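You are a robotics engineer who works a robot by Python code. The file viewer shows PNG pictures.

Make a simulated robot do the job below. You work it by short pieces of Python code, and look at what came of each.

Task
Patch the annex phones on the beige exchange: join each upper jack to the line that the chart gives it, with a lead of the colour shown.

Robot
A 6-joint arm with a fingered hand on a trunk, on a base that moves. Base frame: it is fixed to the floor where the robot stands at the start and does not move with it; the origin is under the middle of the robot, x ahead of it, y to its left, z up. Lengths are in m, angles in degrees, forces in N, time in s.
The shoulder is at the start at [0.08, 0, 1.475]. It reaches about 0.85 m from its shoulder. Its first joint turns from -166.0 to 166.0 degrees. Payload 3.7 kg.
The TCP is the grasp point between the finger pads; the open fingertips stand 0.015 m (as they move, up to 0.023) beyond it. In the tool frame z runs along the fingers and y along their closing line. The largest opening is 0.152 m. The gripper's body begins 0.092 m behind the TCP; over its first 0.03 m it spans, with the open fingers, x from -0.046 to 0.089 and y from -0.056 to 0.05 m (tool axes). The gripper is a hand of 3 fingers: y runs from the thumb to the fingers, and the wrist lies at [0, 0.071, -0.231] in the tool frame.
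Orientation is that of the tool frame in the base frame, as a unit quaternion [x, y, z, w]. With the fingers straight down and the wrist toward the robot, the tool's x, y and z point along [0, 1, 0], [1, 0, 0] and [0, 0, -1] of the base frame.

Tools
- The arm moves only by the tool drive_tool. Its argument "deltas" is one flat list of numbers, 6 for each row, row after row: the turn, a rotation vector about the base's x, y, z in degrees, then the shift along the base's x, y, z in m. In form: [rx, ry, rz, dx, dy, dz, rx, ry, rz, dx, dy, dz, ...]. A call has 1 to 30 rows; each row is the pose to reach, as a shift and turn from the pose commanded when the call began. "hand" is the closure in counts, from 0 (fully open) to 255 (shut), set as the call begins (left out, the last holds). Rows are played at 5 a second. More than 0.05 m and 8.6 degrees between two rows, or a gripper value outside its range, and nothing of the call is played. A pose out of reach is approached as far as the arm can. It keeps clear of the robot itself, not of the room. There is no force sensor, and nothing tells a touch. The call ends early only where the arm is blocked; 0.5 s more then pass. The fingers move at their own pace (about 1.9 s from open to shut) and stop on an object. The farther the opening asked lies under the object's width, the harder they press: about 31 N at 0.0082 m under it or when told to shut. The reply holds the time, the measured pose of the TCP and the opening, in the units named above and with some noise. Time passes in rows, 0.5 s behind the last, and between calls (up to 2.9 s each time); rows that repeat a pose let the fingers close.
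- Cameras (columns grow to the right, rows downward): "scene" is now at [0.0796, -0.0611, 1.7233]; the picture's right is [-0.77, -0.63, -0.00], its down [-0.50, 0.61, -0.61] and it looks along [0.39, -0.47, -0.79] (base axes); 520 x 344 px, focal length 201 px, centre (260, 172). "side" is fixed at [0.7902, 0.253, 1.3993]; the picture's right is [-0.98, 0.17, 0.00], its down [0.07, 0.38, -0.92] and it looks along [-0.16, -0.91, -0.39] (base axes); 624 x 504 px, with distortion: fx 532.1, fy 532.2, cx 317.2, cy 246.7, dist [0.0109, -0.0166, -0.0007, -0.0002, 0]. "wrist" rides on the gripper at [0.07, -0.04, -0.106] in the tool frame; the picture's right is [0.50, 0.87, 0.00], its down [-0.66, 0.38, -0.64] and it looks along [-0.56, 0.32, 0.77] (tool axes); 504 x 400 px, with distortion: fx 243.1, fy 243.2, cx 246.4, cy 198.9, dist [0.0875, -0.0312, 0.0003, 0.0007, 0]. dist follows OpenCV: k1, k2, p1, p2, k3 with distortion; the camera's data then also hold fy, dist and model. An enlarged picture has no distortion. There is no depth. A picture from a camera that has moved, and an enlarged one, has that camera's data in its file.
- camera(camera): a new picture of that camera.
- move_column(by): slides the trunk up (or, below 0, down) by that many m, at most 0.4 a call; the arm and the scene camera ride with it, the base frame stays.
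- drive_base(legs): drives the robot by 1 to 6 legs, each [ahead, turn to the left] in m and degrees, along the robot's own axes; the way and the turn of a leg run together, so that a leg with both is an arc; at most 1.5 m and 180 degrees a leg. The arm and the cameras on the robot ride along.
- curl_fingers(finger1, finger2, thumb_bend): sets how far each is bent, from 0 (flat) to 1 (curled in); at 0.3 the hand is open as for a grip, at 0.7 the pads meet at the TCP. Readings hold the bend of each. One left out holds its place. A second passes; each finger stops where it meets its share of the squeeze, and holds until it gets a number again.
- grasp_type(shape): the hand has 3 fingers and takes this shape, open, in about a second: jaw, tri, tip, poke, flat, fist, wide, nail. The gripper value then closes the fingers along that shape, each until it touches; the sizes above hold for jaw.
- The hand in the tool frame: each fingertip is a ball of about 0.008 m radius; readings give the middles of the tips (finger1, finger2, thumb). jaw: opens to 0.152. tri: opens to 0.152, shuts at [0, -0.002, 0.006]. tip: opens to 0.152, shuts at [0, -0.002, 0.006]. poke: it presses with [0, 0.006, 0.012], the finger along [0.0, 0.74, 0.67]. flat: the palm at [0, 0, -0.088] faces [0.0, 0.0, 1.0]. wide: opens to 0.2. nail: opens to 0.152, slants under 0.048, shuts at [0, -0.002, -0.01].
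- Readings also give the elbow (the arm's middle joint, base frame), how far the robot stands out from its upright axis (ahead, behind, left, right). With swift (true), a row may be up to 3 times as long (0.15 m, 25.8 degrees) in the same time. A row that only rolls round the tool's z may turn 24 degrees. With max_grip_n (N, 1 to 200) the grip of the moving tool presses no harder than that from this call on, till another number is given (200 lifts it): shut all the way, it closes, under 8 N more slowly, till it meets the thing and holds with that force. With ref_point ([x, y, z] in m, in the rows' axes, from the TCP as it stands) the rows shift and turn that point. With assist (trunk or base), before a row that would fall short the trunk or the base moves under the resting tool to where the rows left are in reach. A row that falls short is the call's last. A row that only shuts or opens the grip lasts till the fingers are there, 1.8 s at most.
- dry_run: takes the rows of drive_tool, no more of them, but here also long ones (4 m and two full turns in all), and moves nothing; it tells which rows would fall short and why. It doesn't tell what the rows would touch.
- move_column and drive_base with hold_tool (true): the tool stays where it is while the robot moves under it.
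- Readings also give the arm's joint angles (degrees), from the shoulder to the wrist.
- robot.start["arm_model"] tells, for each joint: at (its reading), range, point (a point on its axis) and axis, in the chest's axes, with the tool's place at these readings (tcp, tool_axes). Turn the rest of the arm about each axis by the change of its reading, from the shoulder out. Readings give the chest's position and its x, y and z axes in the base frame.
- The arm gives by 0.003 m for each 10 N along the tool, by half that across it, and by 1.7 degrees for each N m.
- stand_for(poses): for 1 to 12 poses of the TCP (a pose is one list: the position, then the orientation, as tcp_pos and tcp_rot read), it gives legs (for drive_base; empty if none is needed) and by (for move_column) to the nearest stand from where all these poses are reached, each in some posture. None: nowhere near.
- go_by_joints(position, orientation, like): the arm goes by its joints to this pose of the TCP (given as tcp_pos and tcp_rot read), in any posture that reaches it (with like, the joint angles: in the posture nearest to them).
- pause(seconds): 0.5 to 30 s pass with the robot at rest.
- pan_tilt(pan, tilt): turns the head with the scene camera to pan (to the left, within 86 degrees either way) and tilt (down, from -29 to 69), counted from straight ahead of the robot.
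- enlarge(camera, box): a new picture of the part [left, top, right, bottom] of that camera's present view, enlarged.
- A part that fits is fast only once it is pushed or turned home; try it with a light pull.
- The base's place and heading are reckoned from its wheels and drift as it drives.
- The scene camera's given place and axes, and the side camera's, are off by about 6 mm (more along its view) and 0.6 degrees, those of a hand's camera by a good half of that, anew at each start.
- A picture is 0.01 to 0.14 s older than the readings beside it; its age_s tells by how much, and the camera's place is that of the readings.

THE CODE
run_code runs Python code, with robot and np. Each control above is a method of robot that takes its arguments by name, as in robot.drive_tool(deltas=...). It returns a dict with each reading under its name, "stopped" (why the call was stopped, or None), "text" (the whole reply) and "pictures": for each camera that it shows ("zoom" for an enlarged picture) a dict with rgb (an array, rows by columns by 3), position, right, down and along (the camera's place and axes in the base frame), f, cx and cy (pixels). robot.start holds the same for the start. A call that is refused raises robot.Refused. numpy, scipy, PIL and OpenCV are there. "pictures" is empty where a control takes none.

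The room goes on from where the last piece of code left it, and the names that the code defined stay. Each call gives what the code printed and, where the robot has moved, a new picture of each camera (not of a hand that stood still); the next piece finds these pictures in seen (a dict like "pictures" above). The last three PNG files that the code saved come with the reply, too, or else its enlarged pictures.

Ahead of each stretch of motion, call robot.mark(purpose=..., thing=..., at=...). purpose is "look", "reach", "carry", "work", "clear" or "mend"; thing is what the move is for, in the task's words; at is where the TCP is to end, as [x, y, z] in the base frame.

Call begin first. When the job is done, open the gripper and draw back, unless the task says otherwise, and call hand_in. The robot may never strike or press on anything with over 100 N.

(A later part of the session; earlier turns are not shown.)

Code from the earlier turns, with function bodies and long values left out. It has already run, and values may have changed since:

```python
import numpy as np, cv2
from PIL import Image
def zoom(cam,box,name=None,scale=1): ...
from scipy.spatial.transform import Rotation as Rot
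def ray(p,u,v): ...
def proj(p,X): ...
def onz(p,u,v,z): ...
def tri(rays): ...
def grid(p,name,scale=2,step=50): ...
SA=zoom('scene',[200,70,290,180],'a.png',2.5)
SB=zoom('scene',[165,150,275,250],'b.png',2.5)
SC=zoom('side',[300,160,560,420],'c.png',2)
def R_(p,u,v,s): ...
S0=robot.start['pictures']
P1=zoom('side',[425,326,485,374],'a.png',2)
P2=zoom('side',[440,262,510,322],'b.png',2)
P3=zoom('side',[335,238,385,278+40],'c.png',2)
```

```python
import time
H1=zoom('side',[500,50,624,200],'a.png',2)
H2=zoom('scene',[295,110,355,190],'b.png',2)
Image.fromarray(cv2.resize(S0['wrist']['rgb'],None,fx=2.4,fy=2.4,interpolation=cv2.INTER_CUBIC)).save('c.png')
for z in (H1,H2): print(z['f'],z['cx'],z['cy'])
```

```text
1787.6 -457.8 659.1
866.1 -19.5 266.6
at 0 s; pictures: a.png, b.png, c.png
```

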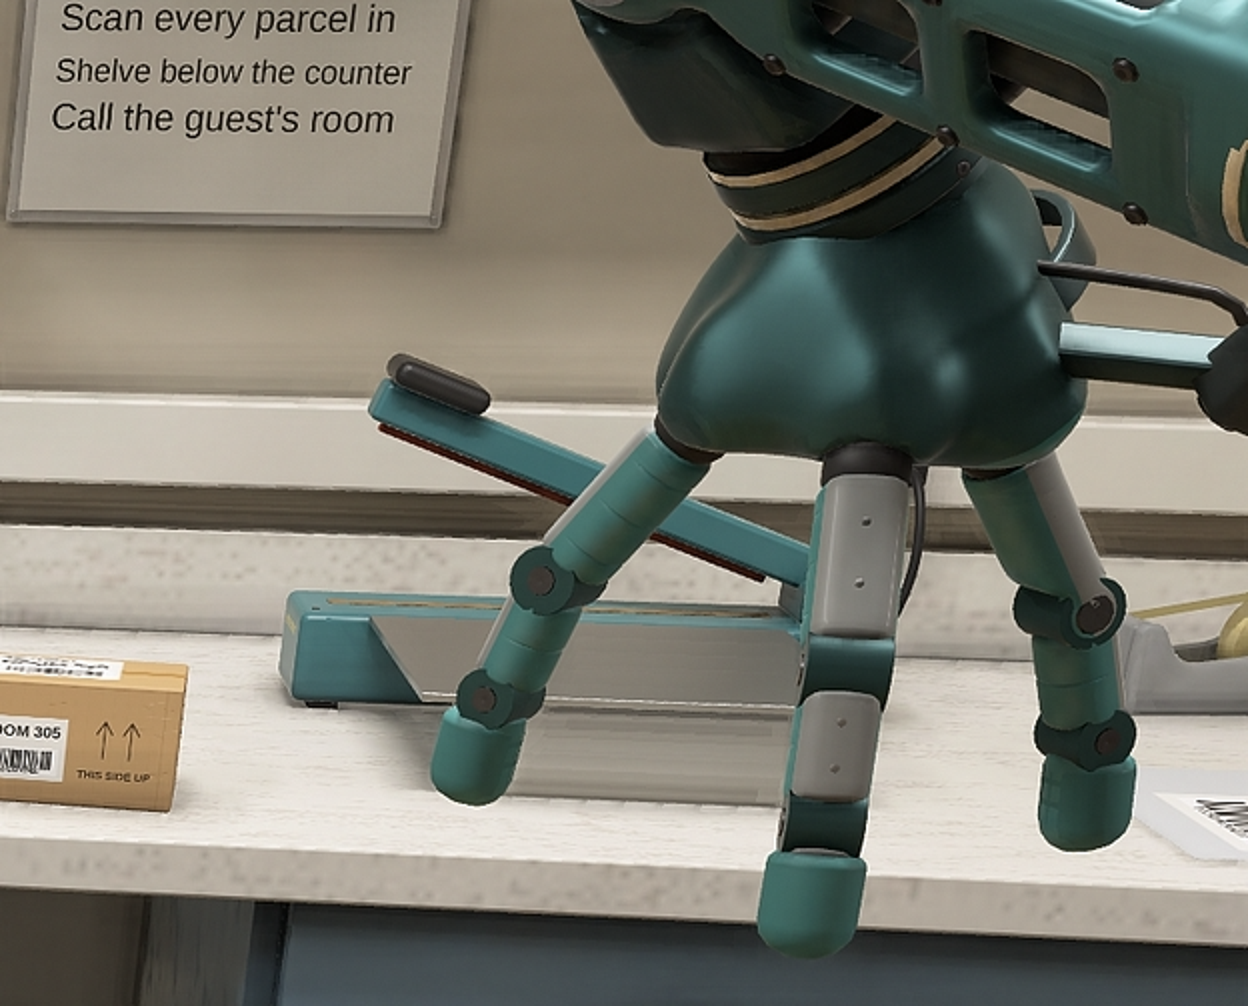

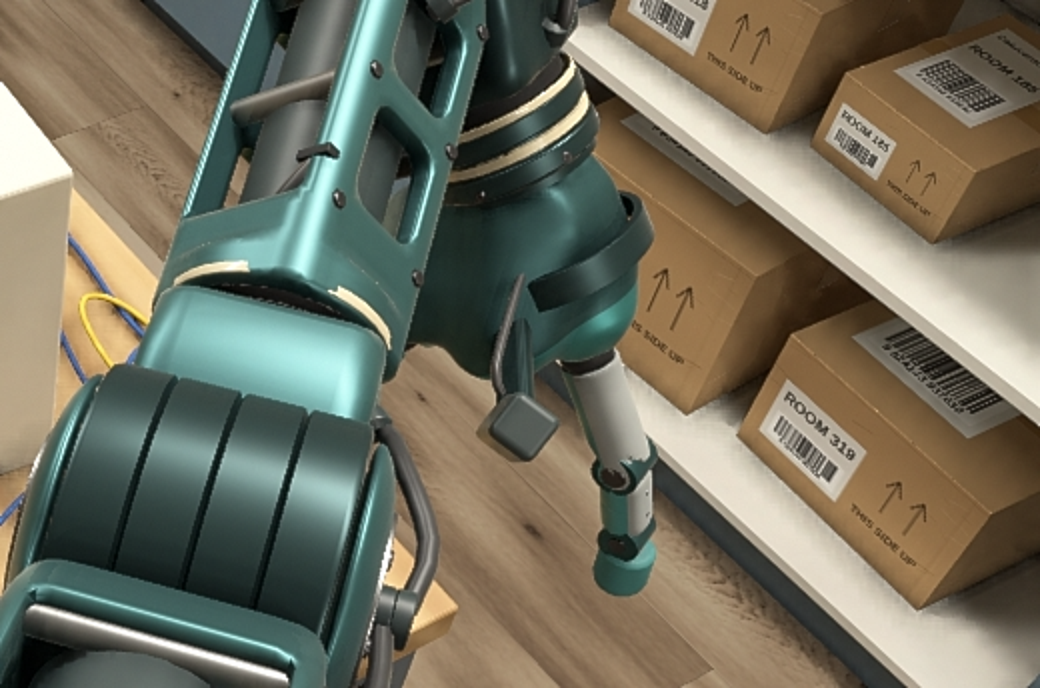

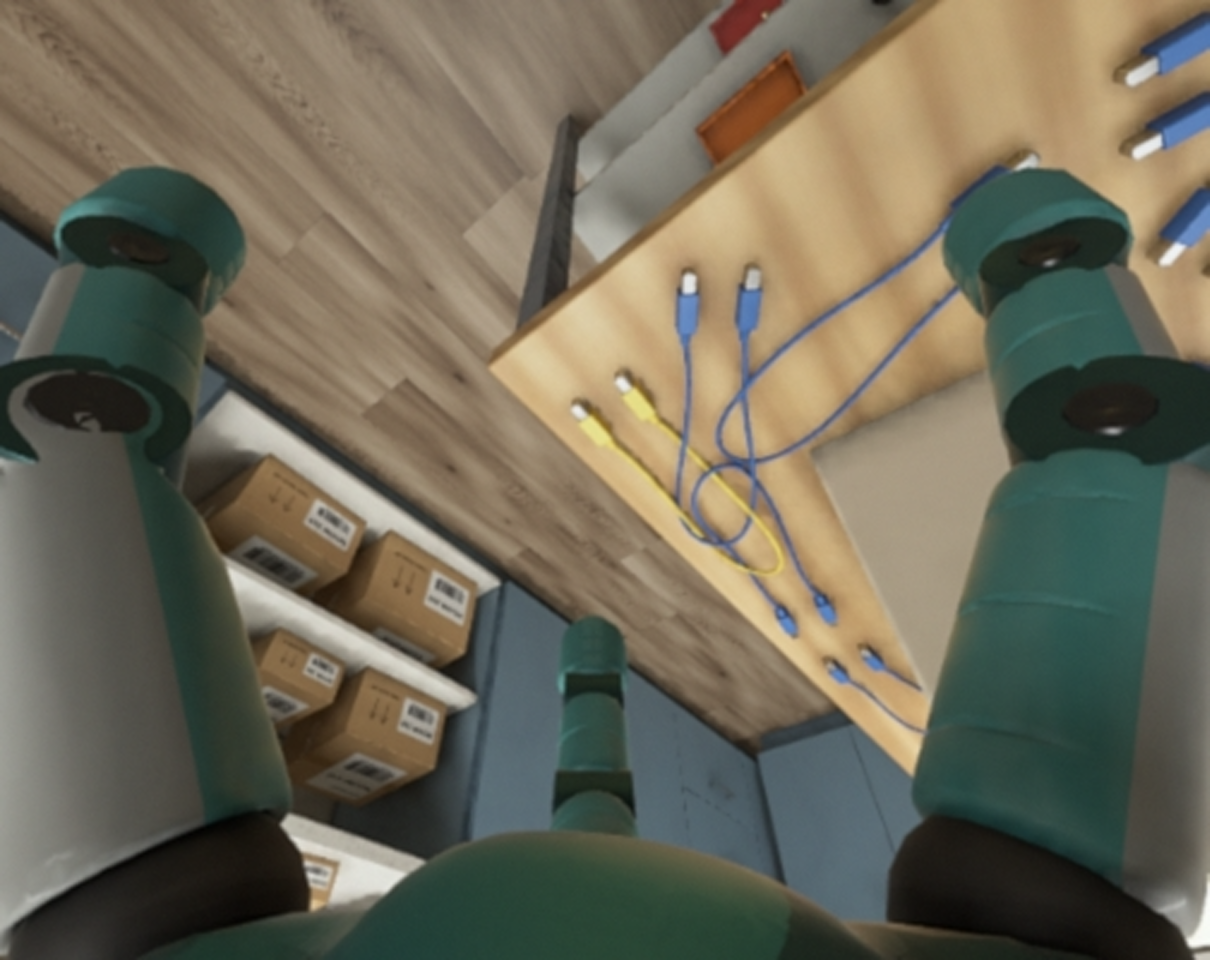

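```python
ZT=0.908
sc=S0['scene']; sd=S0['side']; wr=S0['wrist']
def onz_(p,u,v,s,z): return onz(p,(u+0.5)/s-0.5,(v+0.5)/s-0.5,z)
print('table near-front',onz_(SB,400,828,2.5,ZT))
print('table near-back',onz_(SC,912,451,2,ZT), onz_(wr,490,366,2.4,ZT))
print('table far-front',onz(sc,132.5,84.5,ZT),'far-back',onz(sc,213,66,ZT))
print('chart foot front right',onz_(SA,146,552,2.5,ZT),'back right',onz_(SA,374,474,2.5,ZT),'back left',onz_(SA,252,280,2.5,ZT),'front left',onz_(SA,42,340,2.5,ZT))
print('chart side', onz(sd,117,388,ZT), onz(sd,168,326,ZT))
print('chart top right',tri([R_(SA,247,187,2.5),ray(sd,141,197)]))
# face plane
A=np.array([0.5362,-0.4920,0]);B=np.array([0.981,-0.698,0]);u_=(B-A)/np.linalg.norm(B-A);n_=np.array([-u_[1],u_[0],0])
print(u_,n_)
def onplane(o,d,P,N): return o+d*((P-o)@N)/(d@N)
def E(X): X=np.array(X); return np.array([(X-A)@u_,(X-A)@n_,X[2]-ZT])
for nm,pts in dict(POOL=[(694,201),(795,209),(793,276),(692,267)],DESK=[(350,167),(447,175),(446,241),(349,232)],L10=[(672,814),(771,823),(769,884),(671,873)]).items():
    print(nm,[E(onplane(*R_(P3,a,b,2),A,n_))*1000 for a,b in pts])
for nm,X in dict(t1=onz_(SB,400,828,2.5,ZT),t2=onz_(SC,912,451,2,ZT),t3=onz(sc,132.5,84.5,ZT),t4=onz(sc,213,66,ZT),c1=onz_(SA,146,552,2.5,ZT),c2=onz_(SA,374,474,2.5,ZT),c3=onz_(SA,252,280,2.5,ZT),c4=onz_(SA,42,340,2.5,ZT),rob=[0,0,0],side=sd['position']).items(): print(nm,E(X))
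# plug top corners
for z in (ZT+0.016,):
    q=[onz_(P2,a,b,2,z) for a,b in [(748,545),(958,620),(908,655),(695,578)]]
    print([np.linalg.norm(q[i]-q[(i+1)%4]) for i in range(4)])
    q=[onz_(P1,a,b,2,z) for a,b in [(256,230),(410,229),(476,408),(318,408)]]
    print([np.linalg.norm(q[i]-q[(i+1)%4]) for i in range(4)])
```

```text
table near-front [ 0.4562 -0.0866  0.908 ]
table near-back [ 0.2274 -0.6733  0.908 ] [ 0.213  -0.6939  0.908 ]
table far-front [ 1.7825 -0.59    0.908 ] far-back [ 1.5277 -1.1919  0.908 ]
chart foot front right [ 0.9852 -0.4372  0.908 ] back right [ 0.9193 -0.6039  0.908 ] back left [ 1.1953 -0.7101  0.908 ] front left [ 1.265 -0.542  0.908]
chart side [ 0.9678 -0.4259  0.908 ] [ 0.9087 -0.5909  0.908 ]
chart top right (array([ 0.9243, -0.5688,  1.1585]), [0.0064886279145925565, 0.006488627914592294])
[ 0.9074 -0.4202  0.    ] [0.4202 0.9074 0.    ]
POOL [array([ 44.5843,  -0.    , 147.7692]), array([ 31.4985,  -0.    , 148.1155]), array([ 31.3693,  -0.    , 138.7244]), array([ 44.5148,  -0.    , 138.4819])]
DESK [array([ 89.9197,  -0.    , 147.5254]), array([ 77.0258,  -0.    , 147.8185]), array([ 76.9588,  -0.    , 138.4634]), array([ 89.9084,  -0.    , 138.2775])]
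L10 [array([44.377 , -0.    , 58.3703]), array([31.0307, -0.    , 58.8918]), array([30.9305, -0.    , 49.6426]), array([44.2049, -0.    , 49.4078])]
t1 [-0.243   0.3343  0.    ]
t2 [-0.204  -0.2943  0.    ]
t3 [1.1722 0.4348 0.    ]
t4 [ 1.1938 -0.2185  0.    ]
c1 [0.3844 0.2385 0.    ]
c2 [0.3947 0.0594 0.    ]
c3 [0.6897 0.079  0.    ]
c4 [0.6823 0.2609 0.    ]
rob [-0.6933  0.2211 -0.908 ]
side [-0.0826  0.7828  0.4913]
[np.float64(0.025598975561390215), np.float64(0.011440547777566498), np.float64(0.025883448187512273), np.float64(0.011434896016444492)]
[np.float64(0.012208409537370356), np.float64(0.025388247731507458), np.float64(0.012159575413345905), np.float64(0.025241646606909345)]
at 0 s; pictures: none, as the robot has not moved
```

```python
for i in range(4):
    r=robot.camera(camera='wrist'); p=r['pictures']['wrist']; print(p['position'],p['along'],p['right'],p['age_s'],[k for k in r if k not in('pictures',)])
for i in range(2):
    r=robot.camera(camera='scene'); p=r['pictures']['scene']; print(p['position'],p['along'])
print([m for m in dir(robot) if not m.startswith('_')])
C1=zoom('scene',[175,85,225,145],'a.png',2.5)
C2=zoom('wrist',[270,200,400,320],'b.png',2)
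C3=zoom('scene',[0,90,130,290],'c.png',2)
```

```text
[ 0.1725 -0.4792  1.2775] [ 0.3214 -0.5563 -0.7663] [0.8662 0.4998 0.0004] 0.043 ['stopped', 'text', 'taken']
[ 0.1725 -0.4792  1.2775] [ 0.3214 -0.5563 -0.7663] [0.8662 0.4998 0.0004] 0.043 ['stopped', 'text', 'taken']
[ 0.1725 -0.4792  1.2775] [ 0.3214 -0.5563 -0.7663] [0.8662 0.4998 0.0004] 0.043 ['stopped', 'text', 'taken']
[ 0.1725 -0.4792  1.2775] [ 0.3214 -0.5563 -0.7663] [0.8662 0.4998 0.0004] 0.043 ['stopped', 'text', 'taken']
[ 0.0796 -0.0611  1.7233] [ 0.3874 -0.4744 -0.7904]
[ 0.0796 -0.0611  1.7233] [ 0.3874 -0.4744 -0.7904]
['Refused', 'start']
at 0 s; pictures: a.png, b.png, c.png
```

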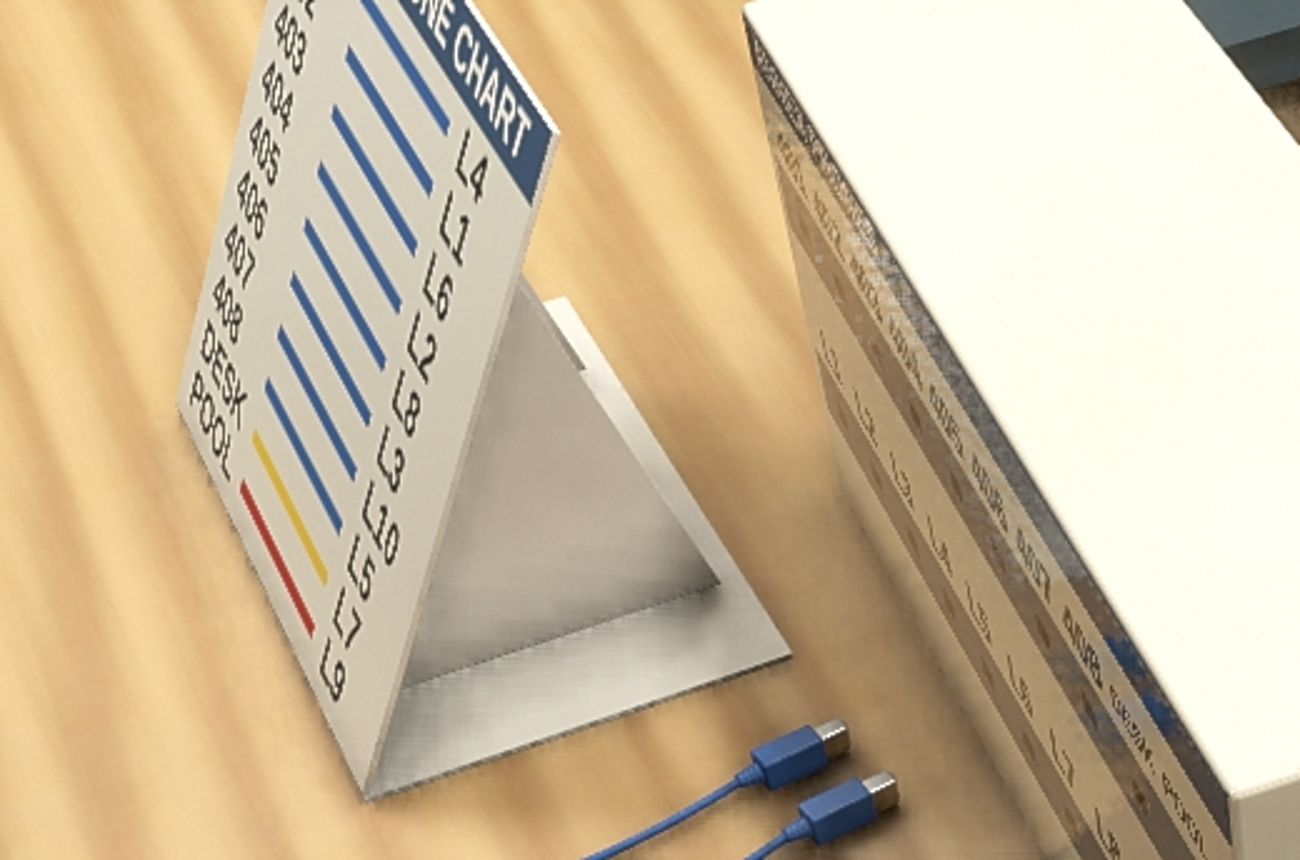

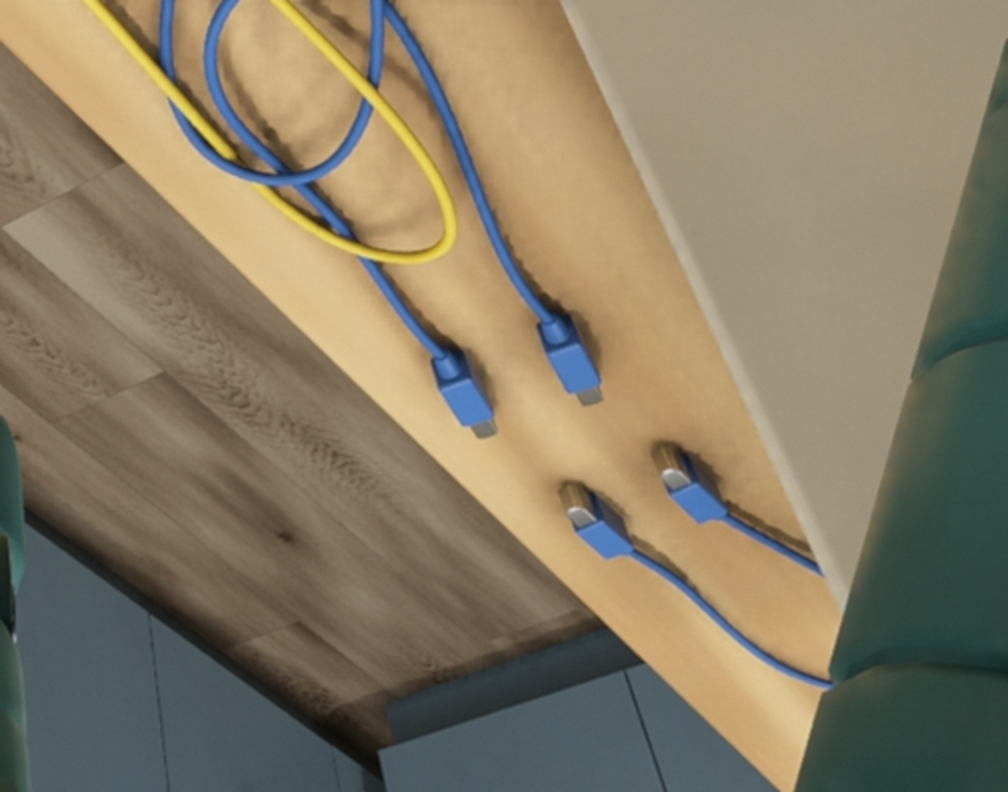

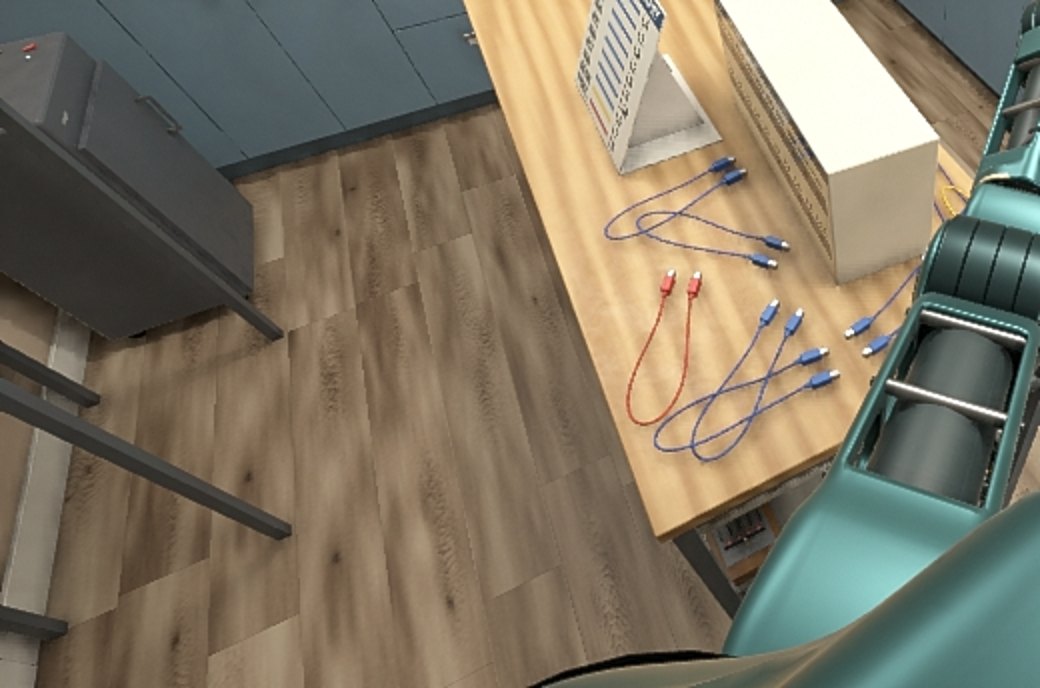

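```python
for nm,(a,b) in dict(leg1=(282,337),leg2=(290,535),shred=(252,290),cab=(497,103),cab2=(225,180)).items():
    X=onz_(C3,a,b,2,0); print(nm,X,E(X))
for nm,(a,b) in dict(gus_back=(720,584),gus_front=(402,689),gus2=(585,371),foot_br=(791,655),foot_fr=(366,799),foot_bl=(567,298)).items():
    X=onz_(C1,a,b,2.5,ZT+0.002); print(nm,E(X))
for nm,(a,b) in dict(G1=(463,390),G2=(570,358),H1=(603,530),H2=(695,492),H1t=(577,497),H2t=(670,457),G1t=(485,432),edge=(580,600),edge2=(0,42)).items():
    X=onz_(C2,a,b,2,ZT+0.008); print(nm,E(X))
for nm,(a,b) in dict(Y1=(595,430),Y2=(638,403),F1=(687,315),F2=(748,312)).items():
    X=onz_(wr,a,b,2.4,ZT+0.008); print(nm,E(X))
# counter behind
for a,b in [(335,165),(378,200),(440,248),(510,300),(250,85),(283,112)]:
    print('floor',E(onz(sc,a,b,0)))
AM=robot.start['arm_model']
JI=[0,1,3,4,5,6]
q0=np.array(AM['at'])[JI]; PT=np.array(AM['point'])[JI]; AX=np.array(AM['axis'])[JI]; AX/=np.linalg.norm(AX,axis=1)[:,None]
RNG=np.array(AM['range'])[JI]
T0p=np.array(AM['tcp']); T0R=np.array(AM['tool_axes']).T
U_,_,V_=np.linalg.svd(T0R); T0R=U_@V_
def rodr(a,t):
    K=np.array([[0,-a[2],a[1]],[a[2],0,-a[0]],[-a[1],a[0],0]]); return np.eye(3)+np.sin(t)*K+(1-np.cos(t))*K@K
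def fk(q,full=False):
    R=np.eye(3);t=np.zeros(3);P=[];Ax=[]
    for i in range(6):
        P.append(R@PT[i]+t);Ax.append(R@AX[i])
        Ri=rodr(AX[i],np.radians(q[i]-q0[i])); ti=PT[i]-Ri@PT[i]
        t=R@ti+t; R=R@Ri
    if full: return R@T0p+t,R@T0R,np.array(P),np.array(Ax)
    return R@T0p+t,R@T0R
p,R,P,Ax=fk(np.zeros(6),True); print(p,R,P,Ax,sep='\n')
```

```text
leg1 [2.2036 0.2127 0.    ] [ 1.2168  1.3402 -0.908 ]
leg2 [1.5786 0.4506 0.    ] [ 0.5498  1.2934 -0.908 ]
shred [2.4602 0.1964 0.    ] [ 1.4565  1.4332 -0.908 ]
cab [ 2.7037 -0.7973  0.    ] [ 2.0952  0.6338 -0.908 ]
cab2 [3.0609 0.0534 0.    ] [ 2.0617  1.5559 -0.908 ]
gus_back [0.4489 0.0729 0.002 ]
gus_front [0.4413 0.2123 0.002 ]
gus2 [0.6251 0.0858 0.002 ]
foot_br [0.3907 0.0591 0.002 ]
foot_fr [0.3812 0.2403 0.002 ]
foot_bl [0.6858 0.0785 0.002 ]
G1 [ 0.1779 -0.2643  0.008 ]
G2 [ 0.1823 -0.2258  0.008 ]
H1 [ 0.2958 -0.2556  0.008 ]
H2 [ 0.2906 -0.2169  0.008 ]
H1t [ 0.2675 -0.2556  0.008 ]
H2t [ 0.2621 -0.217   0.008 ]
G1t [ 0.2067 -0.268   0.008 ]
edge [ 0.3415 -0.2824  0.008 ]
edge2 [-0.0595 -0.3083  0.008 ]
Y1 [-0.125  -0.2865  0.008 ]
Y2 [-0.1266 -0.2472  0.008 ]
F1 [-0.1651 -0.1855  0.008 ]
F2 [-0.144  -0.1526  0.008 ]
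floor [ 0.3295 -1.178  -0.908 ]
floor [-0.2098 -1.2702 -0.908 ]
floor [-0.7778 -1.3883 -0.908 ]
floor [-1.2434 -1.5017 -0.908 ]
floor [ 2.2877 -1.0212 -0.908 ]
floor [ 1.425  -1.1427 -0.908 ]
[ 0.174   0.0001 -0.8249]
[[-0.0001  0.7659  0.6429]
 [ 1.      0.0003 -0.0001]
 [-0.0003  0.6429 -0.7659]]
[[ 0.08    0.0003  0.0983]
 [ 0.08    0.0003  0.0001]
 [ 0.115   0.0002 -0.3412]
 [ 0.0799  0.0002 -0.425 ]
 [ 0.0799  0.0002 -0.6029]
 [ 0.0799  0.0002 -0.6729]]
[[ 0.     -0.0002 -1.    ]
 [ 0.     -1.      0.0002]
 [ 0.     -1.      0.0002]
 [ 0.0001 -0.0002 -1.    ]
 [ 0.0001 -1.      0.0003]
 [ 0.0002 -0.0003 -1.    ]]
at 0 s; pictures: none, as the robot has not moved
```

```python
KEEP={}
KEEP['w0a']=zoom('wrist',[220,90,380,300]); KEEP['w0b']=zoom('wrist',[380,0,504,130])
robot.mark(purpose='look',thing='the aisle in front of the exchange',at=[0.214,-0.551,1.173])
r=robot.pan_tilt(pan=25,tilt=45)
print(r['text'])
p=r['pictures']['scene']
Image.fromarray(cv2.resize(p['rgb'],None,fx=2.4,fy=2.4,interpolation=cv2.INTER_CUBIC)).save('a.png')
PA=p
```

```text
time_s: 1.9
tcp_pos: [0.2138, -0.5512, 1.173]
tcp_rot: [0.707, 0.707, 0.001, 0.0]
gripper_width: 0.1516
shape: jaw
bend: [0.3, 0.3, 0.3]
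fingertips: [[0.0724, 0.0417, 0.0057], [-0.0729, 0.042, 0.006], [0.0005, -0.0837, 0.0065]]
joint angles: [69.7, 65.7, 0.0, 40.1, -41.7, -115.0, -84.8]
elbow: [0.1935, -0.3052, 1.3676]
trunk travel left (down, up): [-0.835, 0.005]
robot x, y, heading: [0.0033, 0.0011, -0.1]
stands out: [0.338, 0.268, 0.304, 0.636]
chest position: [-0.0002, -0.001, 1.474]
chest axes: [[1.0, 0.0, 0.0], [0.0, 1.0, 0.0002], [0.0, -0.0002, 1.0]]
head pan, tilt: [25.1, 45.0]
Traceback (most recent call last):
  File "code11", line 7, in <module>
    p=r['pictures']['scene']
      ~~~~~~~~~~~~~^^^^^^^^^
KeyError: 'scene'
at 2 s; pictures: scene, wrist, side, 028_zoom.png, 029_zoom.png
```

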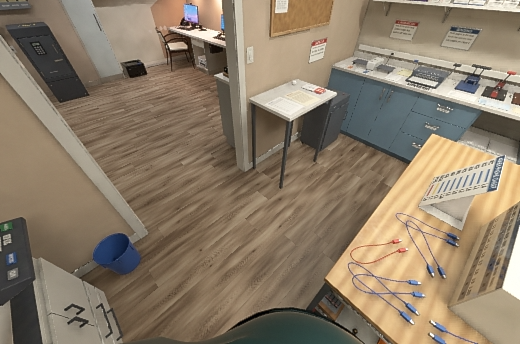

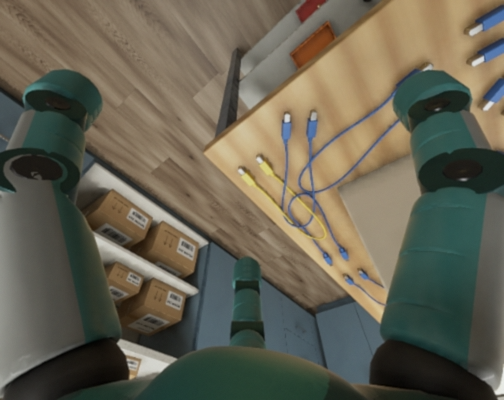

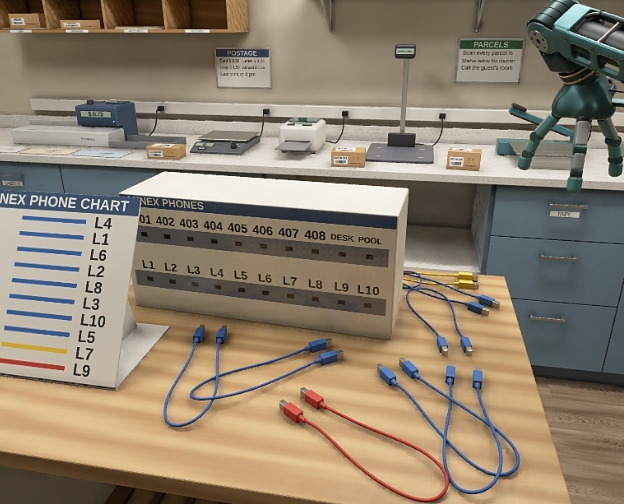

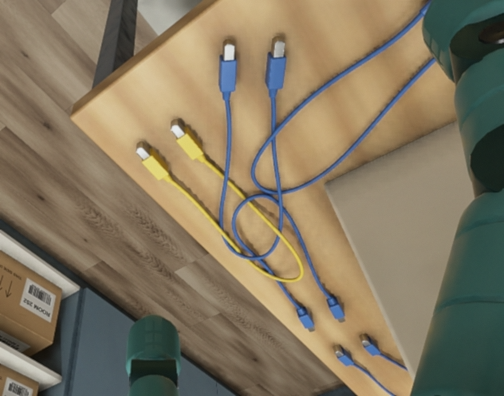

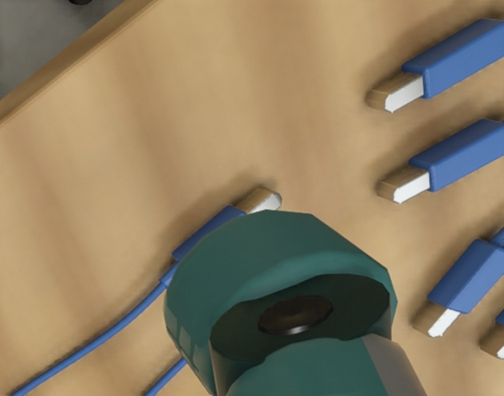

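```python
PA=seen['scene']
for nm,(a,b) in dict(bin=(130,268),copier=(123,340),door1=(147,234),door2=(245,171),leg=(281,188),leg2=(314,162),tleg=(300,314)).items():
    X=onz(PA,a,b,0); print(nm,X[:2],E(X)[:2])
for a,b in [(325,279),(377,211),(432,135),(385,344)]:
    print('table',E(onz(PA,a,b,ZT))[:2])
for a,b in [(0,451),(100,469),(240,497)]: print('table edge side',E(onz(sd,a,b,ZT))[:2])
for a,b in [(504,276),(560,462)]: print('table right edge side',E(onz(sd,a,b,ZT))[:2])
pts=[(421,212),(410,265),(385,330),(352,400),(331,460),(330,510),(347,538),(372,544),(405,532),(440,495),(468,435),(477,350),(482,270),(487,220)]
Q=np.array([onz_(SB,a,b,2.5,ZT+0.003) for a,b in pts]); print('red length',np.linalg.norm(np.diff(Q,axis=0),axis=1).sum())
pts=[(668,292),(640,345),(590,415),(545,472),(505,535),(490,585),(497,620),(525,634),(570,617),(615,570),(645,515),(680,420),(705,365),(730,315)]
Q=np.array([onz_(SB,a,b,2.5,ZT+0.003) for a,b in pts]); print('C length',np.linalg.norm(np.diff(Q,axis=0),axis=1).sum())
for nm,(a,b),(c,d) in [('A1',(374,531),(398,521)),('A2',(399,560),(423,550)),('B1',(493,708),(520,716)),('B2',(463,749),(490,757))]:
    X=E(onz_(SA,a,b,2.5,ZT+0.008));Y=E(onz_(SA,c,d,2.5,ZT+0.008)); print(nm,X,np.degrees(np.arctan2(*(Y-X)[1::-1])))
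for nm,(a,b),(c,d) in [('R1',(428,196),(436,167)),('R2',(494,201),(502,173)),('C1',(680,269),(696,241)),('C2',(743,294),(758,266)),('D1',(784,376),(819,364)),('D2',(810,433),(845,421)),('E1',(909,300),(881,320)),('E2',(953,345),(926,365))]:
    X=E(onz_(SB,a,b,2.5,ZT+0.008));Y=E(onz_(SB,c,d,2.5,ZT+0.008)); print(nm,X,np.degrees(np.arctan2(*(Y-X)[1::-1])))
X1=zoom('side',[150,320,280,430],'a.png',2)
X2=zoom('side',[410,390,540,504],'b.png',1.5)
```

```text
bin [0.2092 1.2674] [-1.0361  1.4591]
copier [-0.1365  0.9263] [-1.2064  1.0043]
door1 [0.4922 1.3779] [-0.8257  1.6783]
door2 [1.615  0.9446] [0.3752 1.757 ]
leg [1.5464 0.4484] [0.5214 1.2779]
leg2 [2.1342 0.2215] [1.1502 1.3189]
tleg [ 0.4997 -0.0954] [-0.1998  0.3446]
table [-0.2602  0.3339]
table [0.1826 0.3599]
table [1.0937 0.4288]
table [-0.2702  0.097 ]
table edge side [0.431  0.3882]
table edge side [0.2927 0.3812]
table edge side [0.1153 0.3763]
table right edge side [-0.2033 -0.2964]
table right edge side [-0.2403  0.2282]
red length 0.45294108354419094
C length 0.4456235426059014
A1 [0.323 0.08  0.008] -82.14096980429863
A2 [0.285  0.0727 0.008 ] -82.78196429071971
B1 [0.1186 0.0597 0.008 ] -136.55720666634286
B2 [0.0932 0.09   0.008 ] -136.10103193153964
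R1 [0.109  0.2274 0.008 ] -26.969212081791728
R2 [0.0884 0.1935 0.008 ] -28.780648463967683
C1 [-0.0055  0.1118  0.008 ] -45.53992220593956
C2 [-0.0374  0.0857  0.008 ] -45.427131801039764
D1 [-0.0978  0.0849  0.008 ] -93.50058226199711
D2 [-0.1368  0.0856  0.008 ] -94.05400105599962
E1 [-0.082   0.0033  0.008 ] 105.55982379059664
E2 [-0.1199 -0.0063  0.008 ] 105.67159474921559
at 2 s; pictures: a.png, b.png
```

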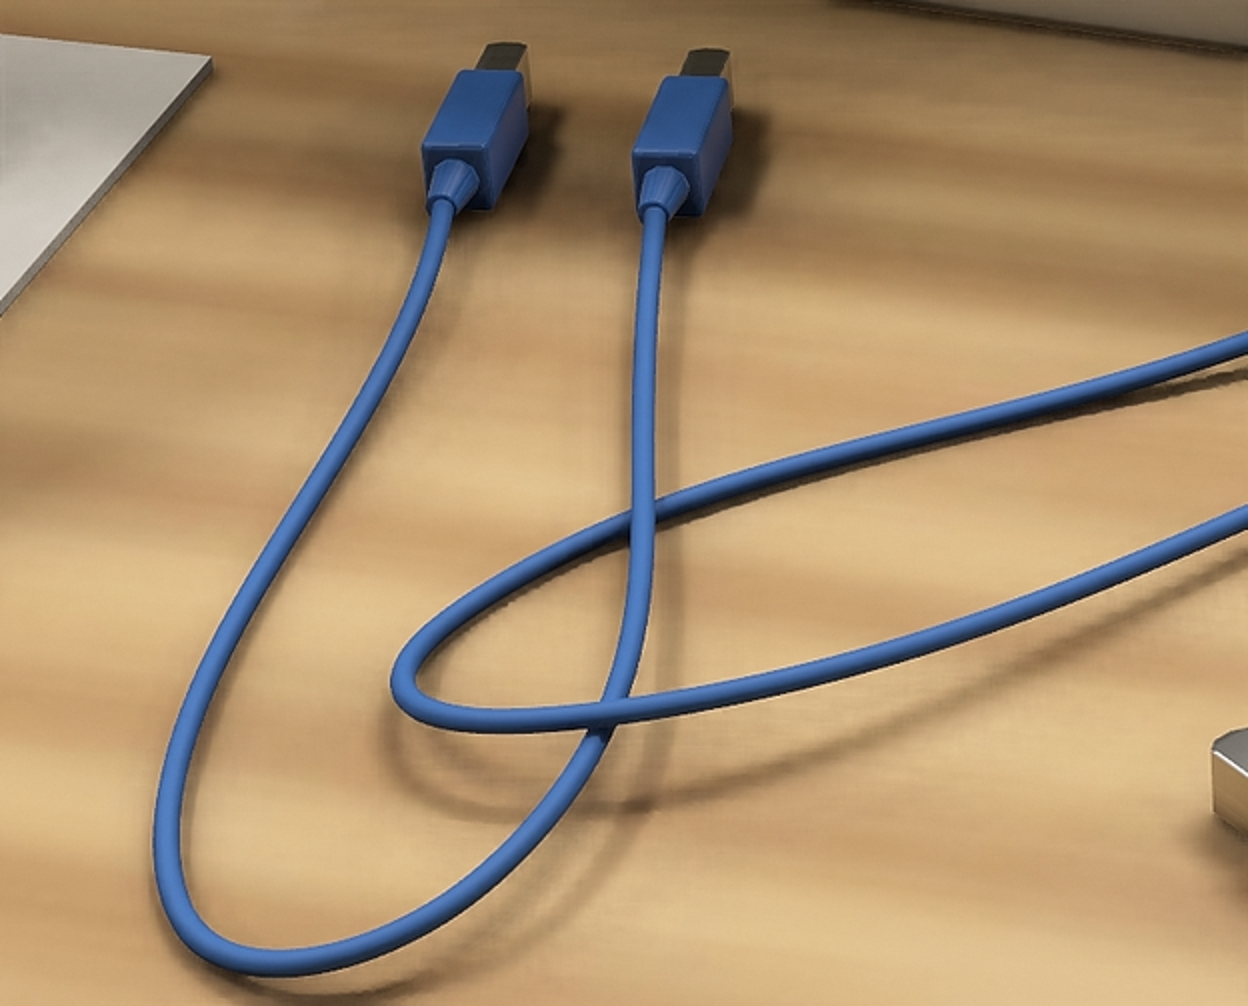

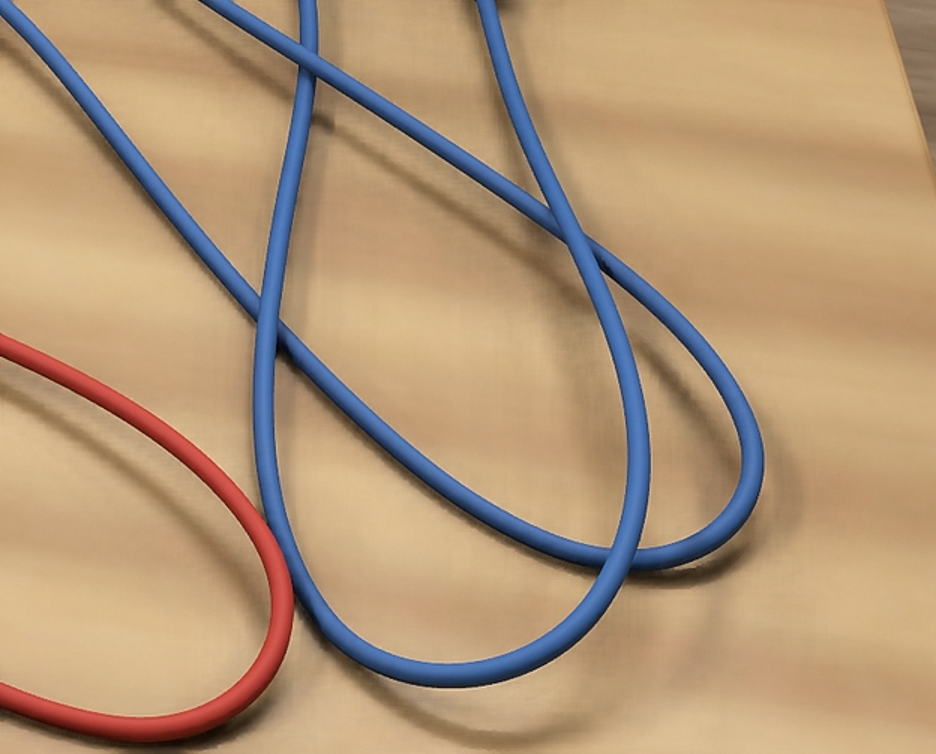

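```python
def simlegs(pos,h,legs):
    pos=np.array(pos,float)
    for d,t in legs:
        tr=np.radians(t); hr=np.radians(h)
        if abs(t)<1e-6: pos=pos+d*np.array([np.cos(hr),np.sin(hr)])
        else: pos=pos+d/tr*np.array([np.sin(hr+tr)-np.sin(hr),-np.cos(hr+tr)+np.cos(hr)])
        h+=t
    return pos,h
h0=np.degrees(np.arctan2(n_[0],u_[0]))
legs=[[0,45],[0.70,0],[0.355*np.radians(156.3),-156.3]]
pe,he=simlegs(E([0.0033,0.0011,0])[:2],h0-0.1,legs); print(pe,he)
pb,hb=simlegs([0.0033,0.0011],-0.1,legs)
tc=pb+Rot.from_euler('z',hb,degrees=True).apply([0.2105,-0.552,0])[:2]
robot.mark(purpose='reach',thing='the front of the beige exchange',at=[tc[0],tc[1],1.173])
r=robot.drive_base(legs=legs); print(r['text'])
r=robot.pan_tilt(pan=0,tilt=50); print(r['head pan, tilt'])
```

```text
[0.2389 0.7787] -86.54975387012813
time_s: 14.4
tcp_pos: [0.5072, 0.1272, 1.1732]
tcp_rot: [0.98, -0.199, 0.0, 0.0]
gripper_width: 0.1516
shape: jaw
bend: [0.3, 0.3, 0.3]
fingertips: [[0.0724, 0.0417, 0.0057], [-0.0729, 0.042, 0.006], [0.0005, -0.0837, 0.0065]]
joint angles: [69.7, 65.8, 0.0, 39.8, -41.6, -114.9, -84.7]
elbow: [0.7378, 0.0489, 1.3649]
trunk travel left (down, up): [-0.835, 0.005]
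robot x, y, heading: [1.0985, 0.1094, -113.1]
stands out: [0.338, 0.268, 0.304, 0.636]
chest position: [1.0965, 0.1087, 1.4762]
chest axes: [[-0.3907, -0.9205, 0.0003], [0.9205, -0.3907, 0.0001], [0.0, 0.0003, 1.0]]
head pan, tilt: [25.1, 45.0]
cut short: leg 3
[0.0, 50.0]
at 16 s; pictures: scene, wrist, side
```

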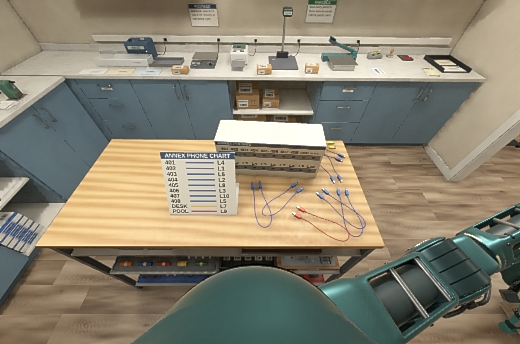

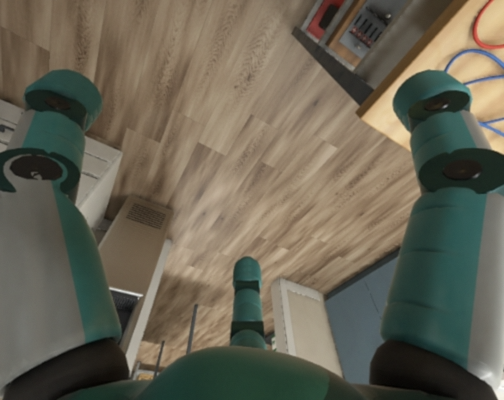

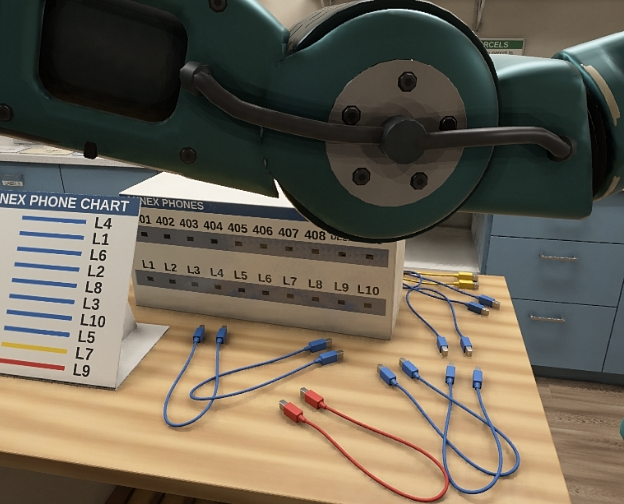

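```python
RD=r
G1=zoom('scene',[212,118,332,197],'a.png',2.4)
G2=zoom('scene',[140,140,400,260],'b.png',2.4)
G3=zoom('side',[125,185,405,345],'c.png',2)
for z in (G1,G2,G3): print(z['f'],z['cx'],z['cy'],z['position'])
```

```text
872.8 208.0 234.8 [1.0532 0.0062 1.7265]
402.8 240.0 116.0 [1.0532 0.0062 1.7265]
1187.0 428.0 210.6 [0.7902 0.253  1.3993]
at 16 s; pictures: a.png, b.png, c.png
```

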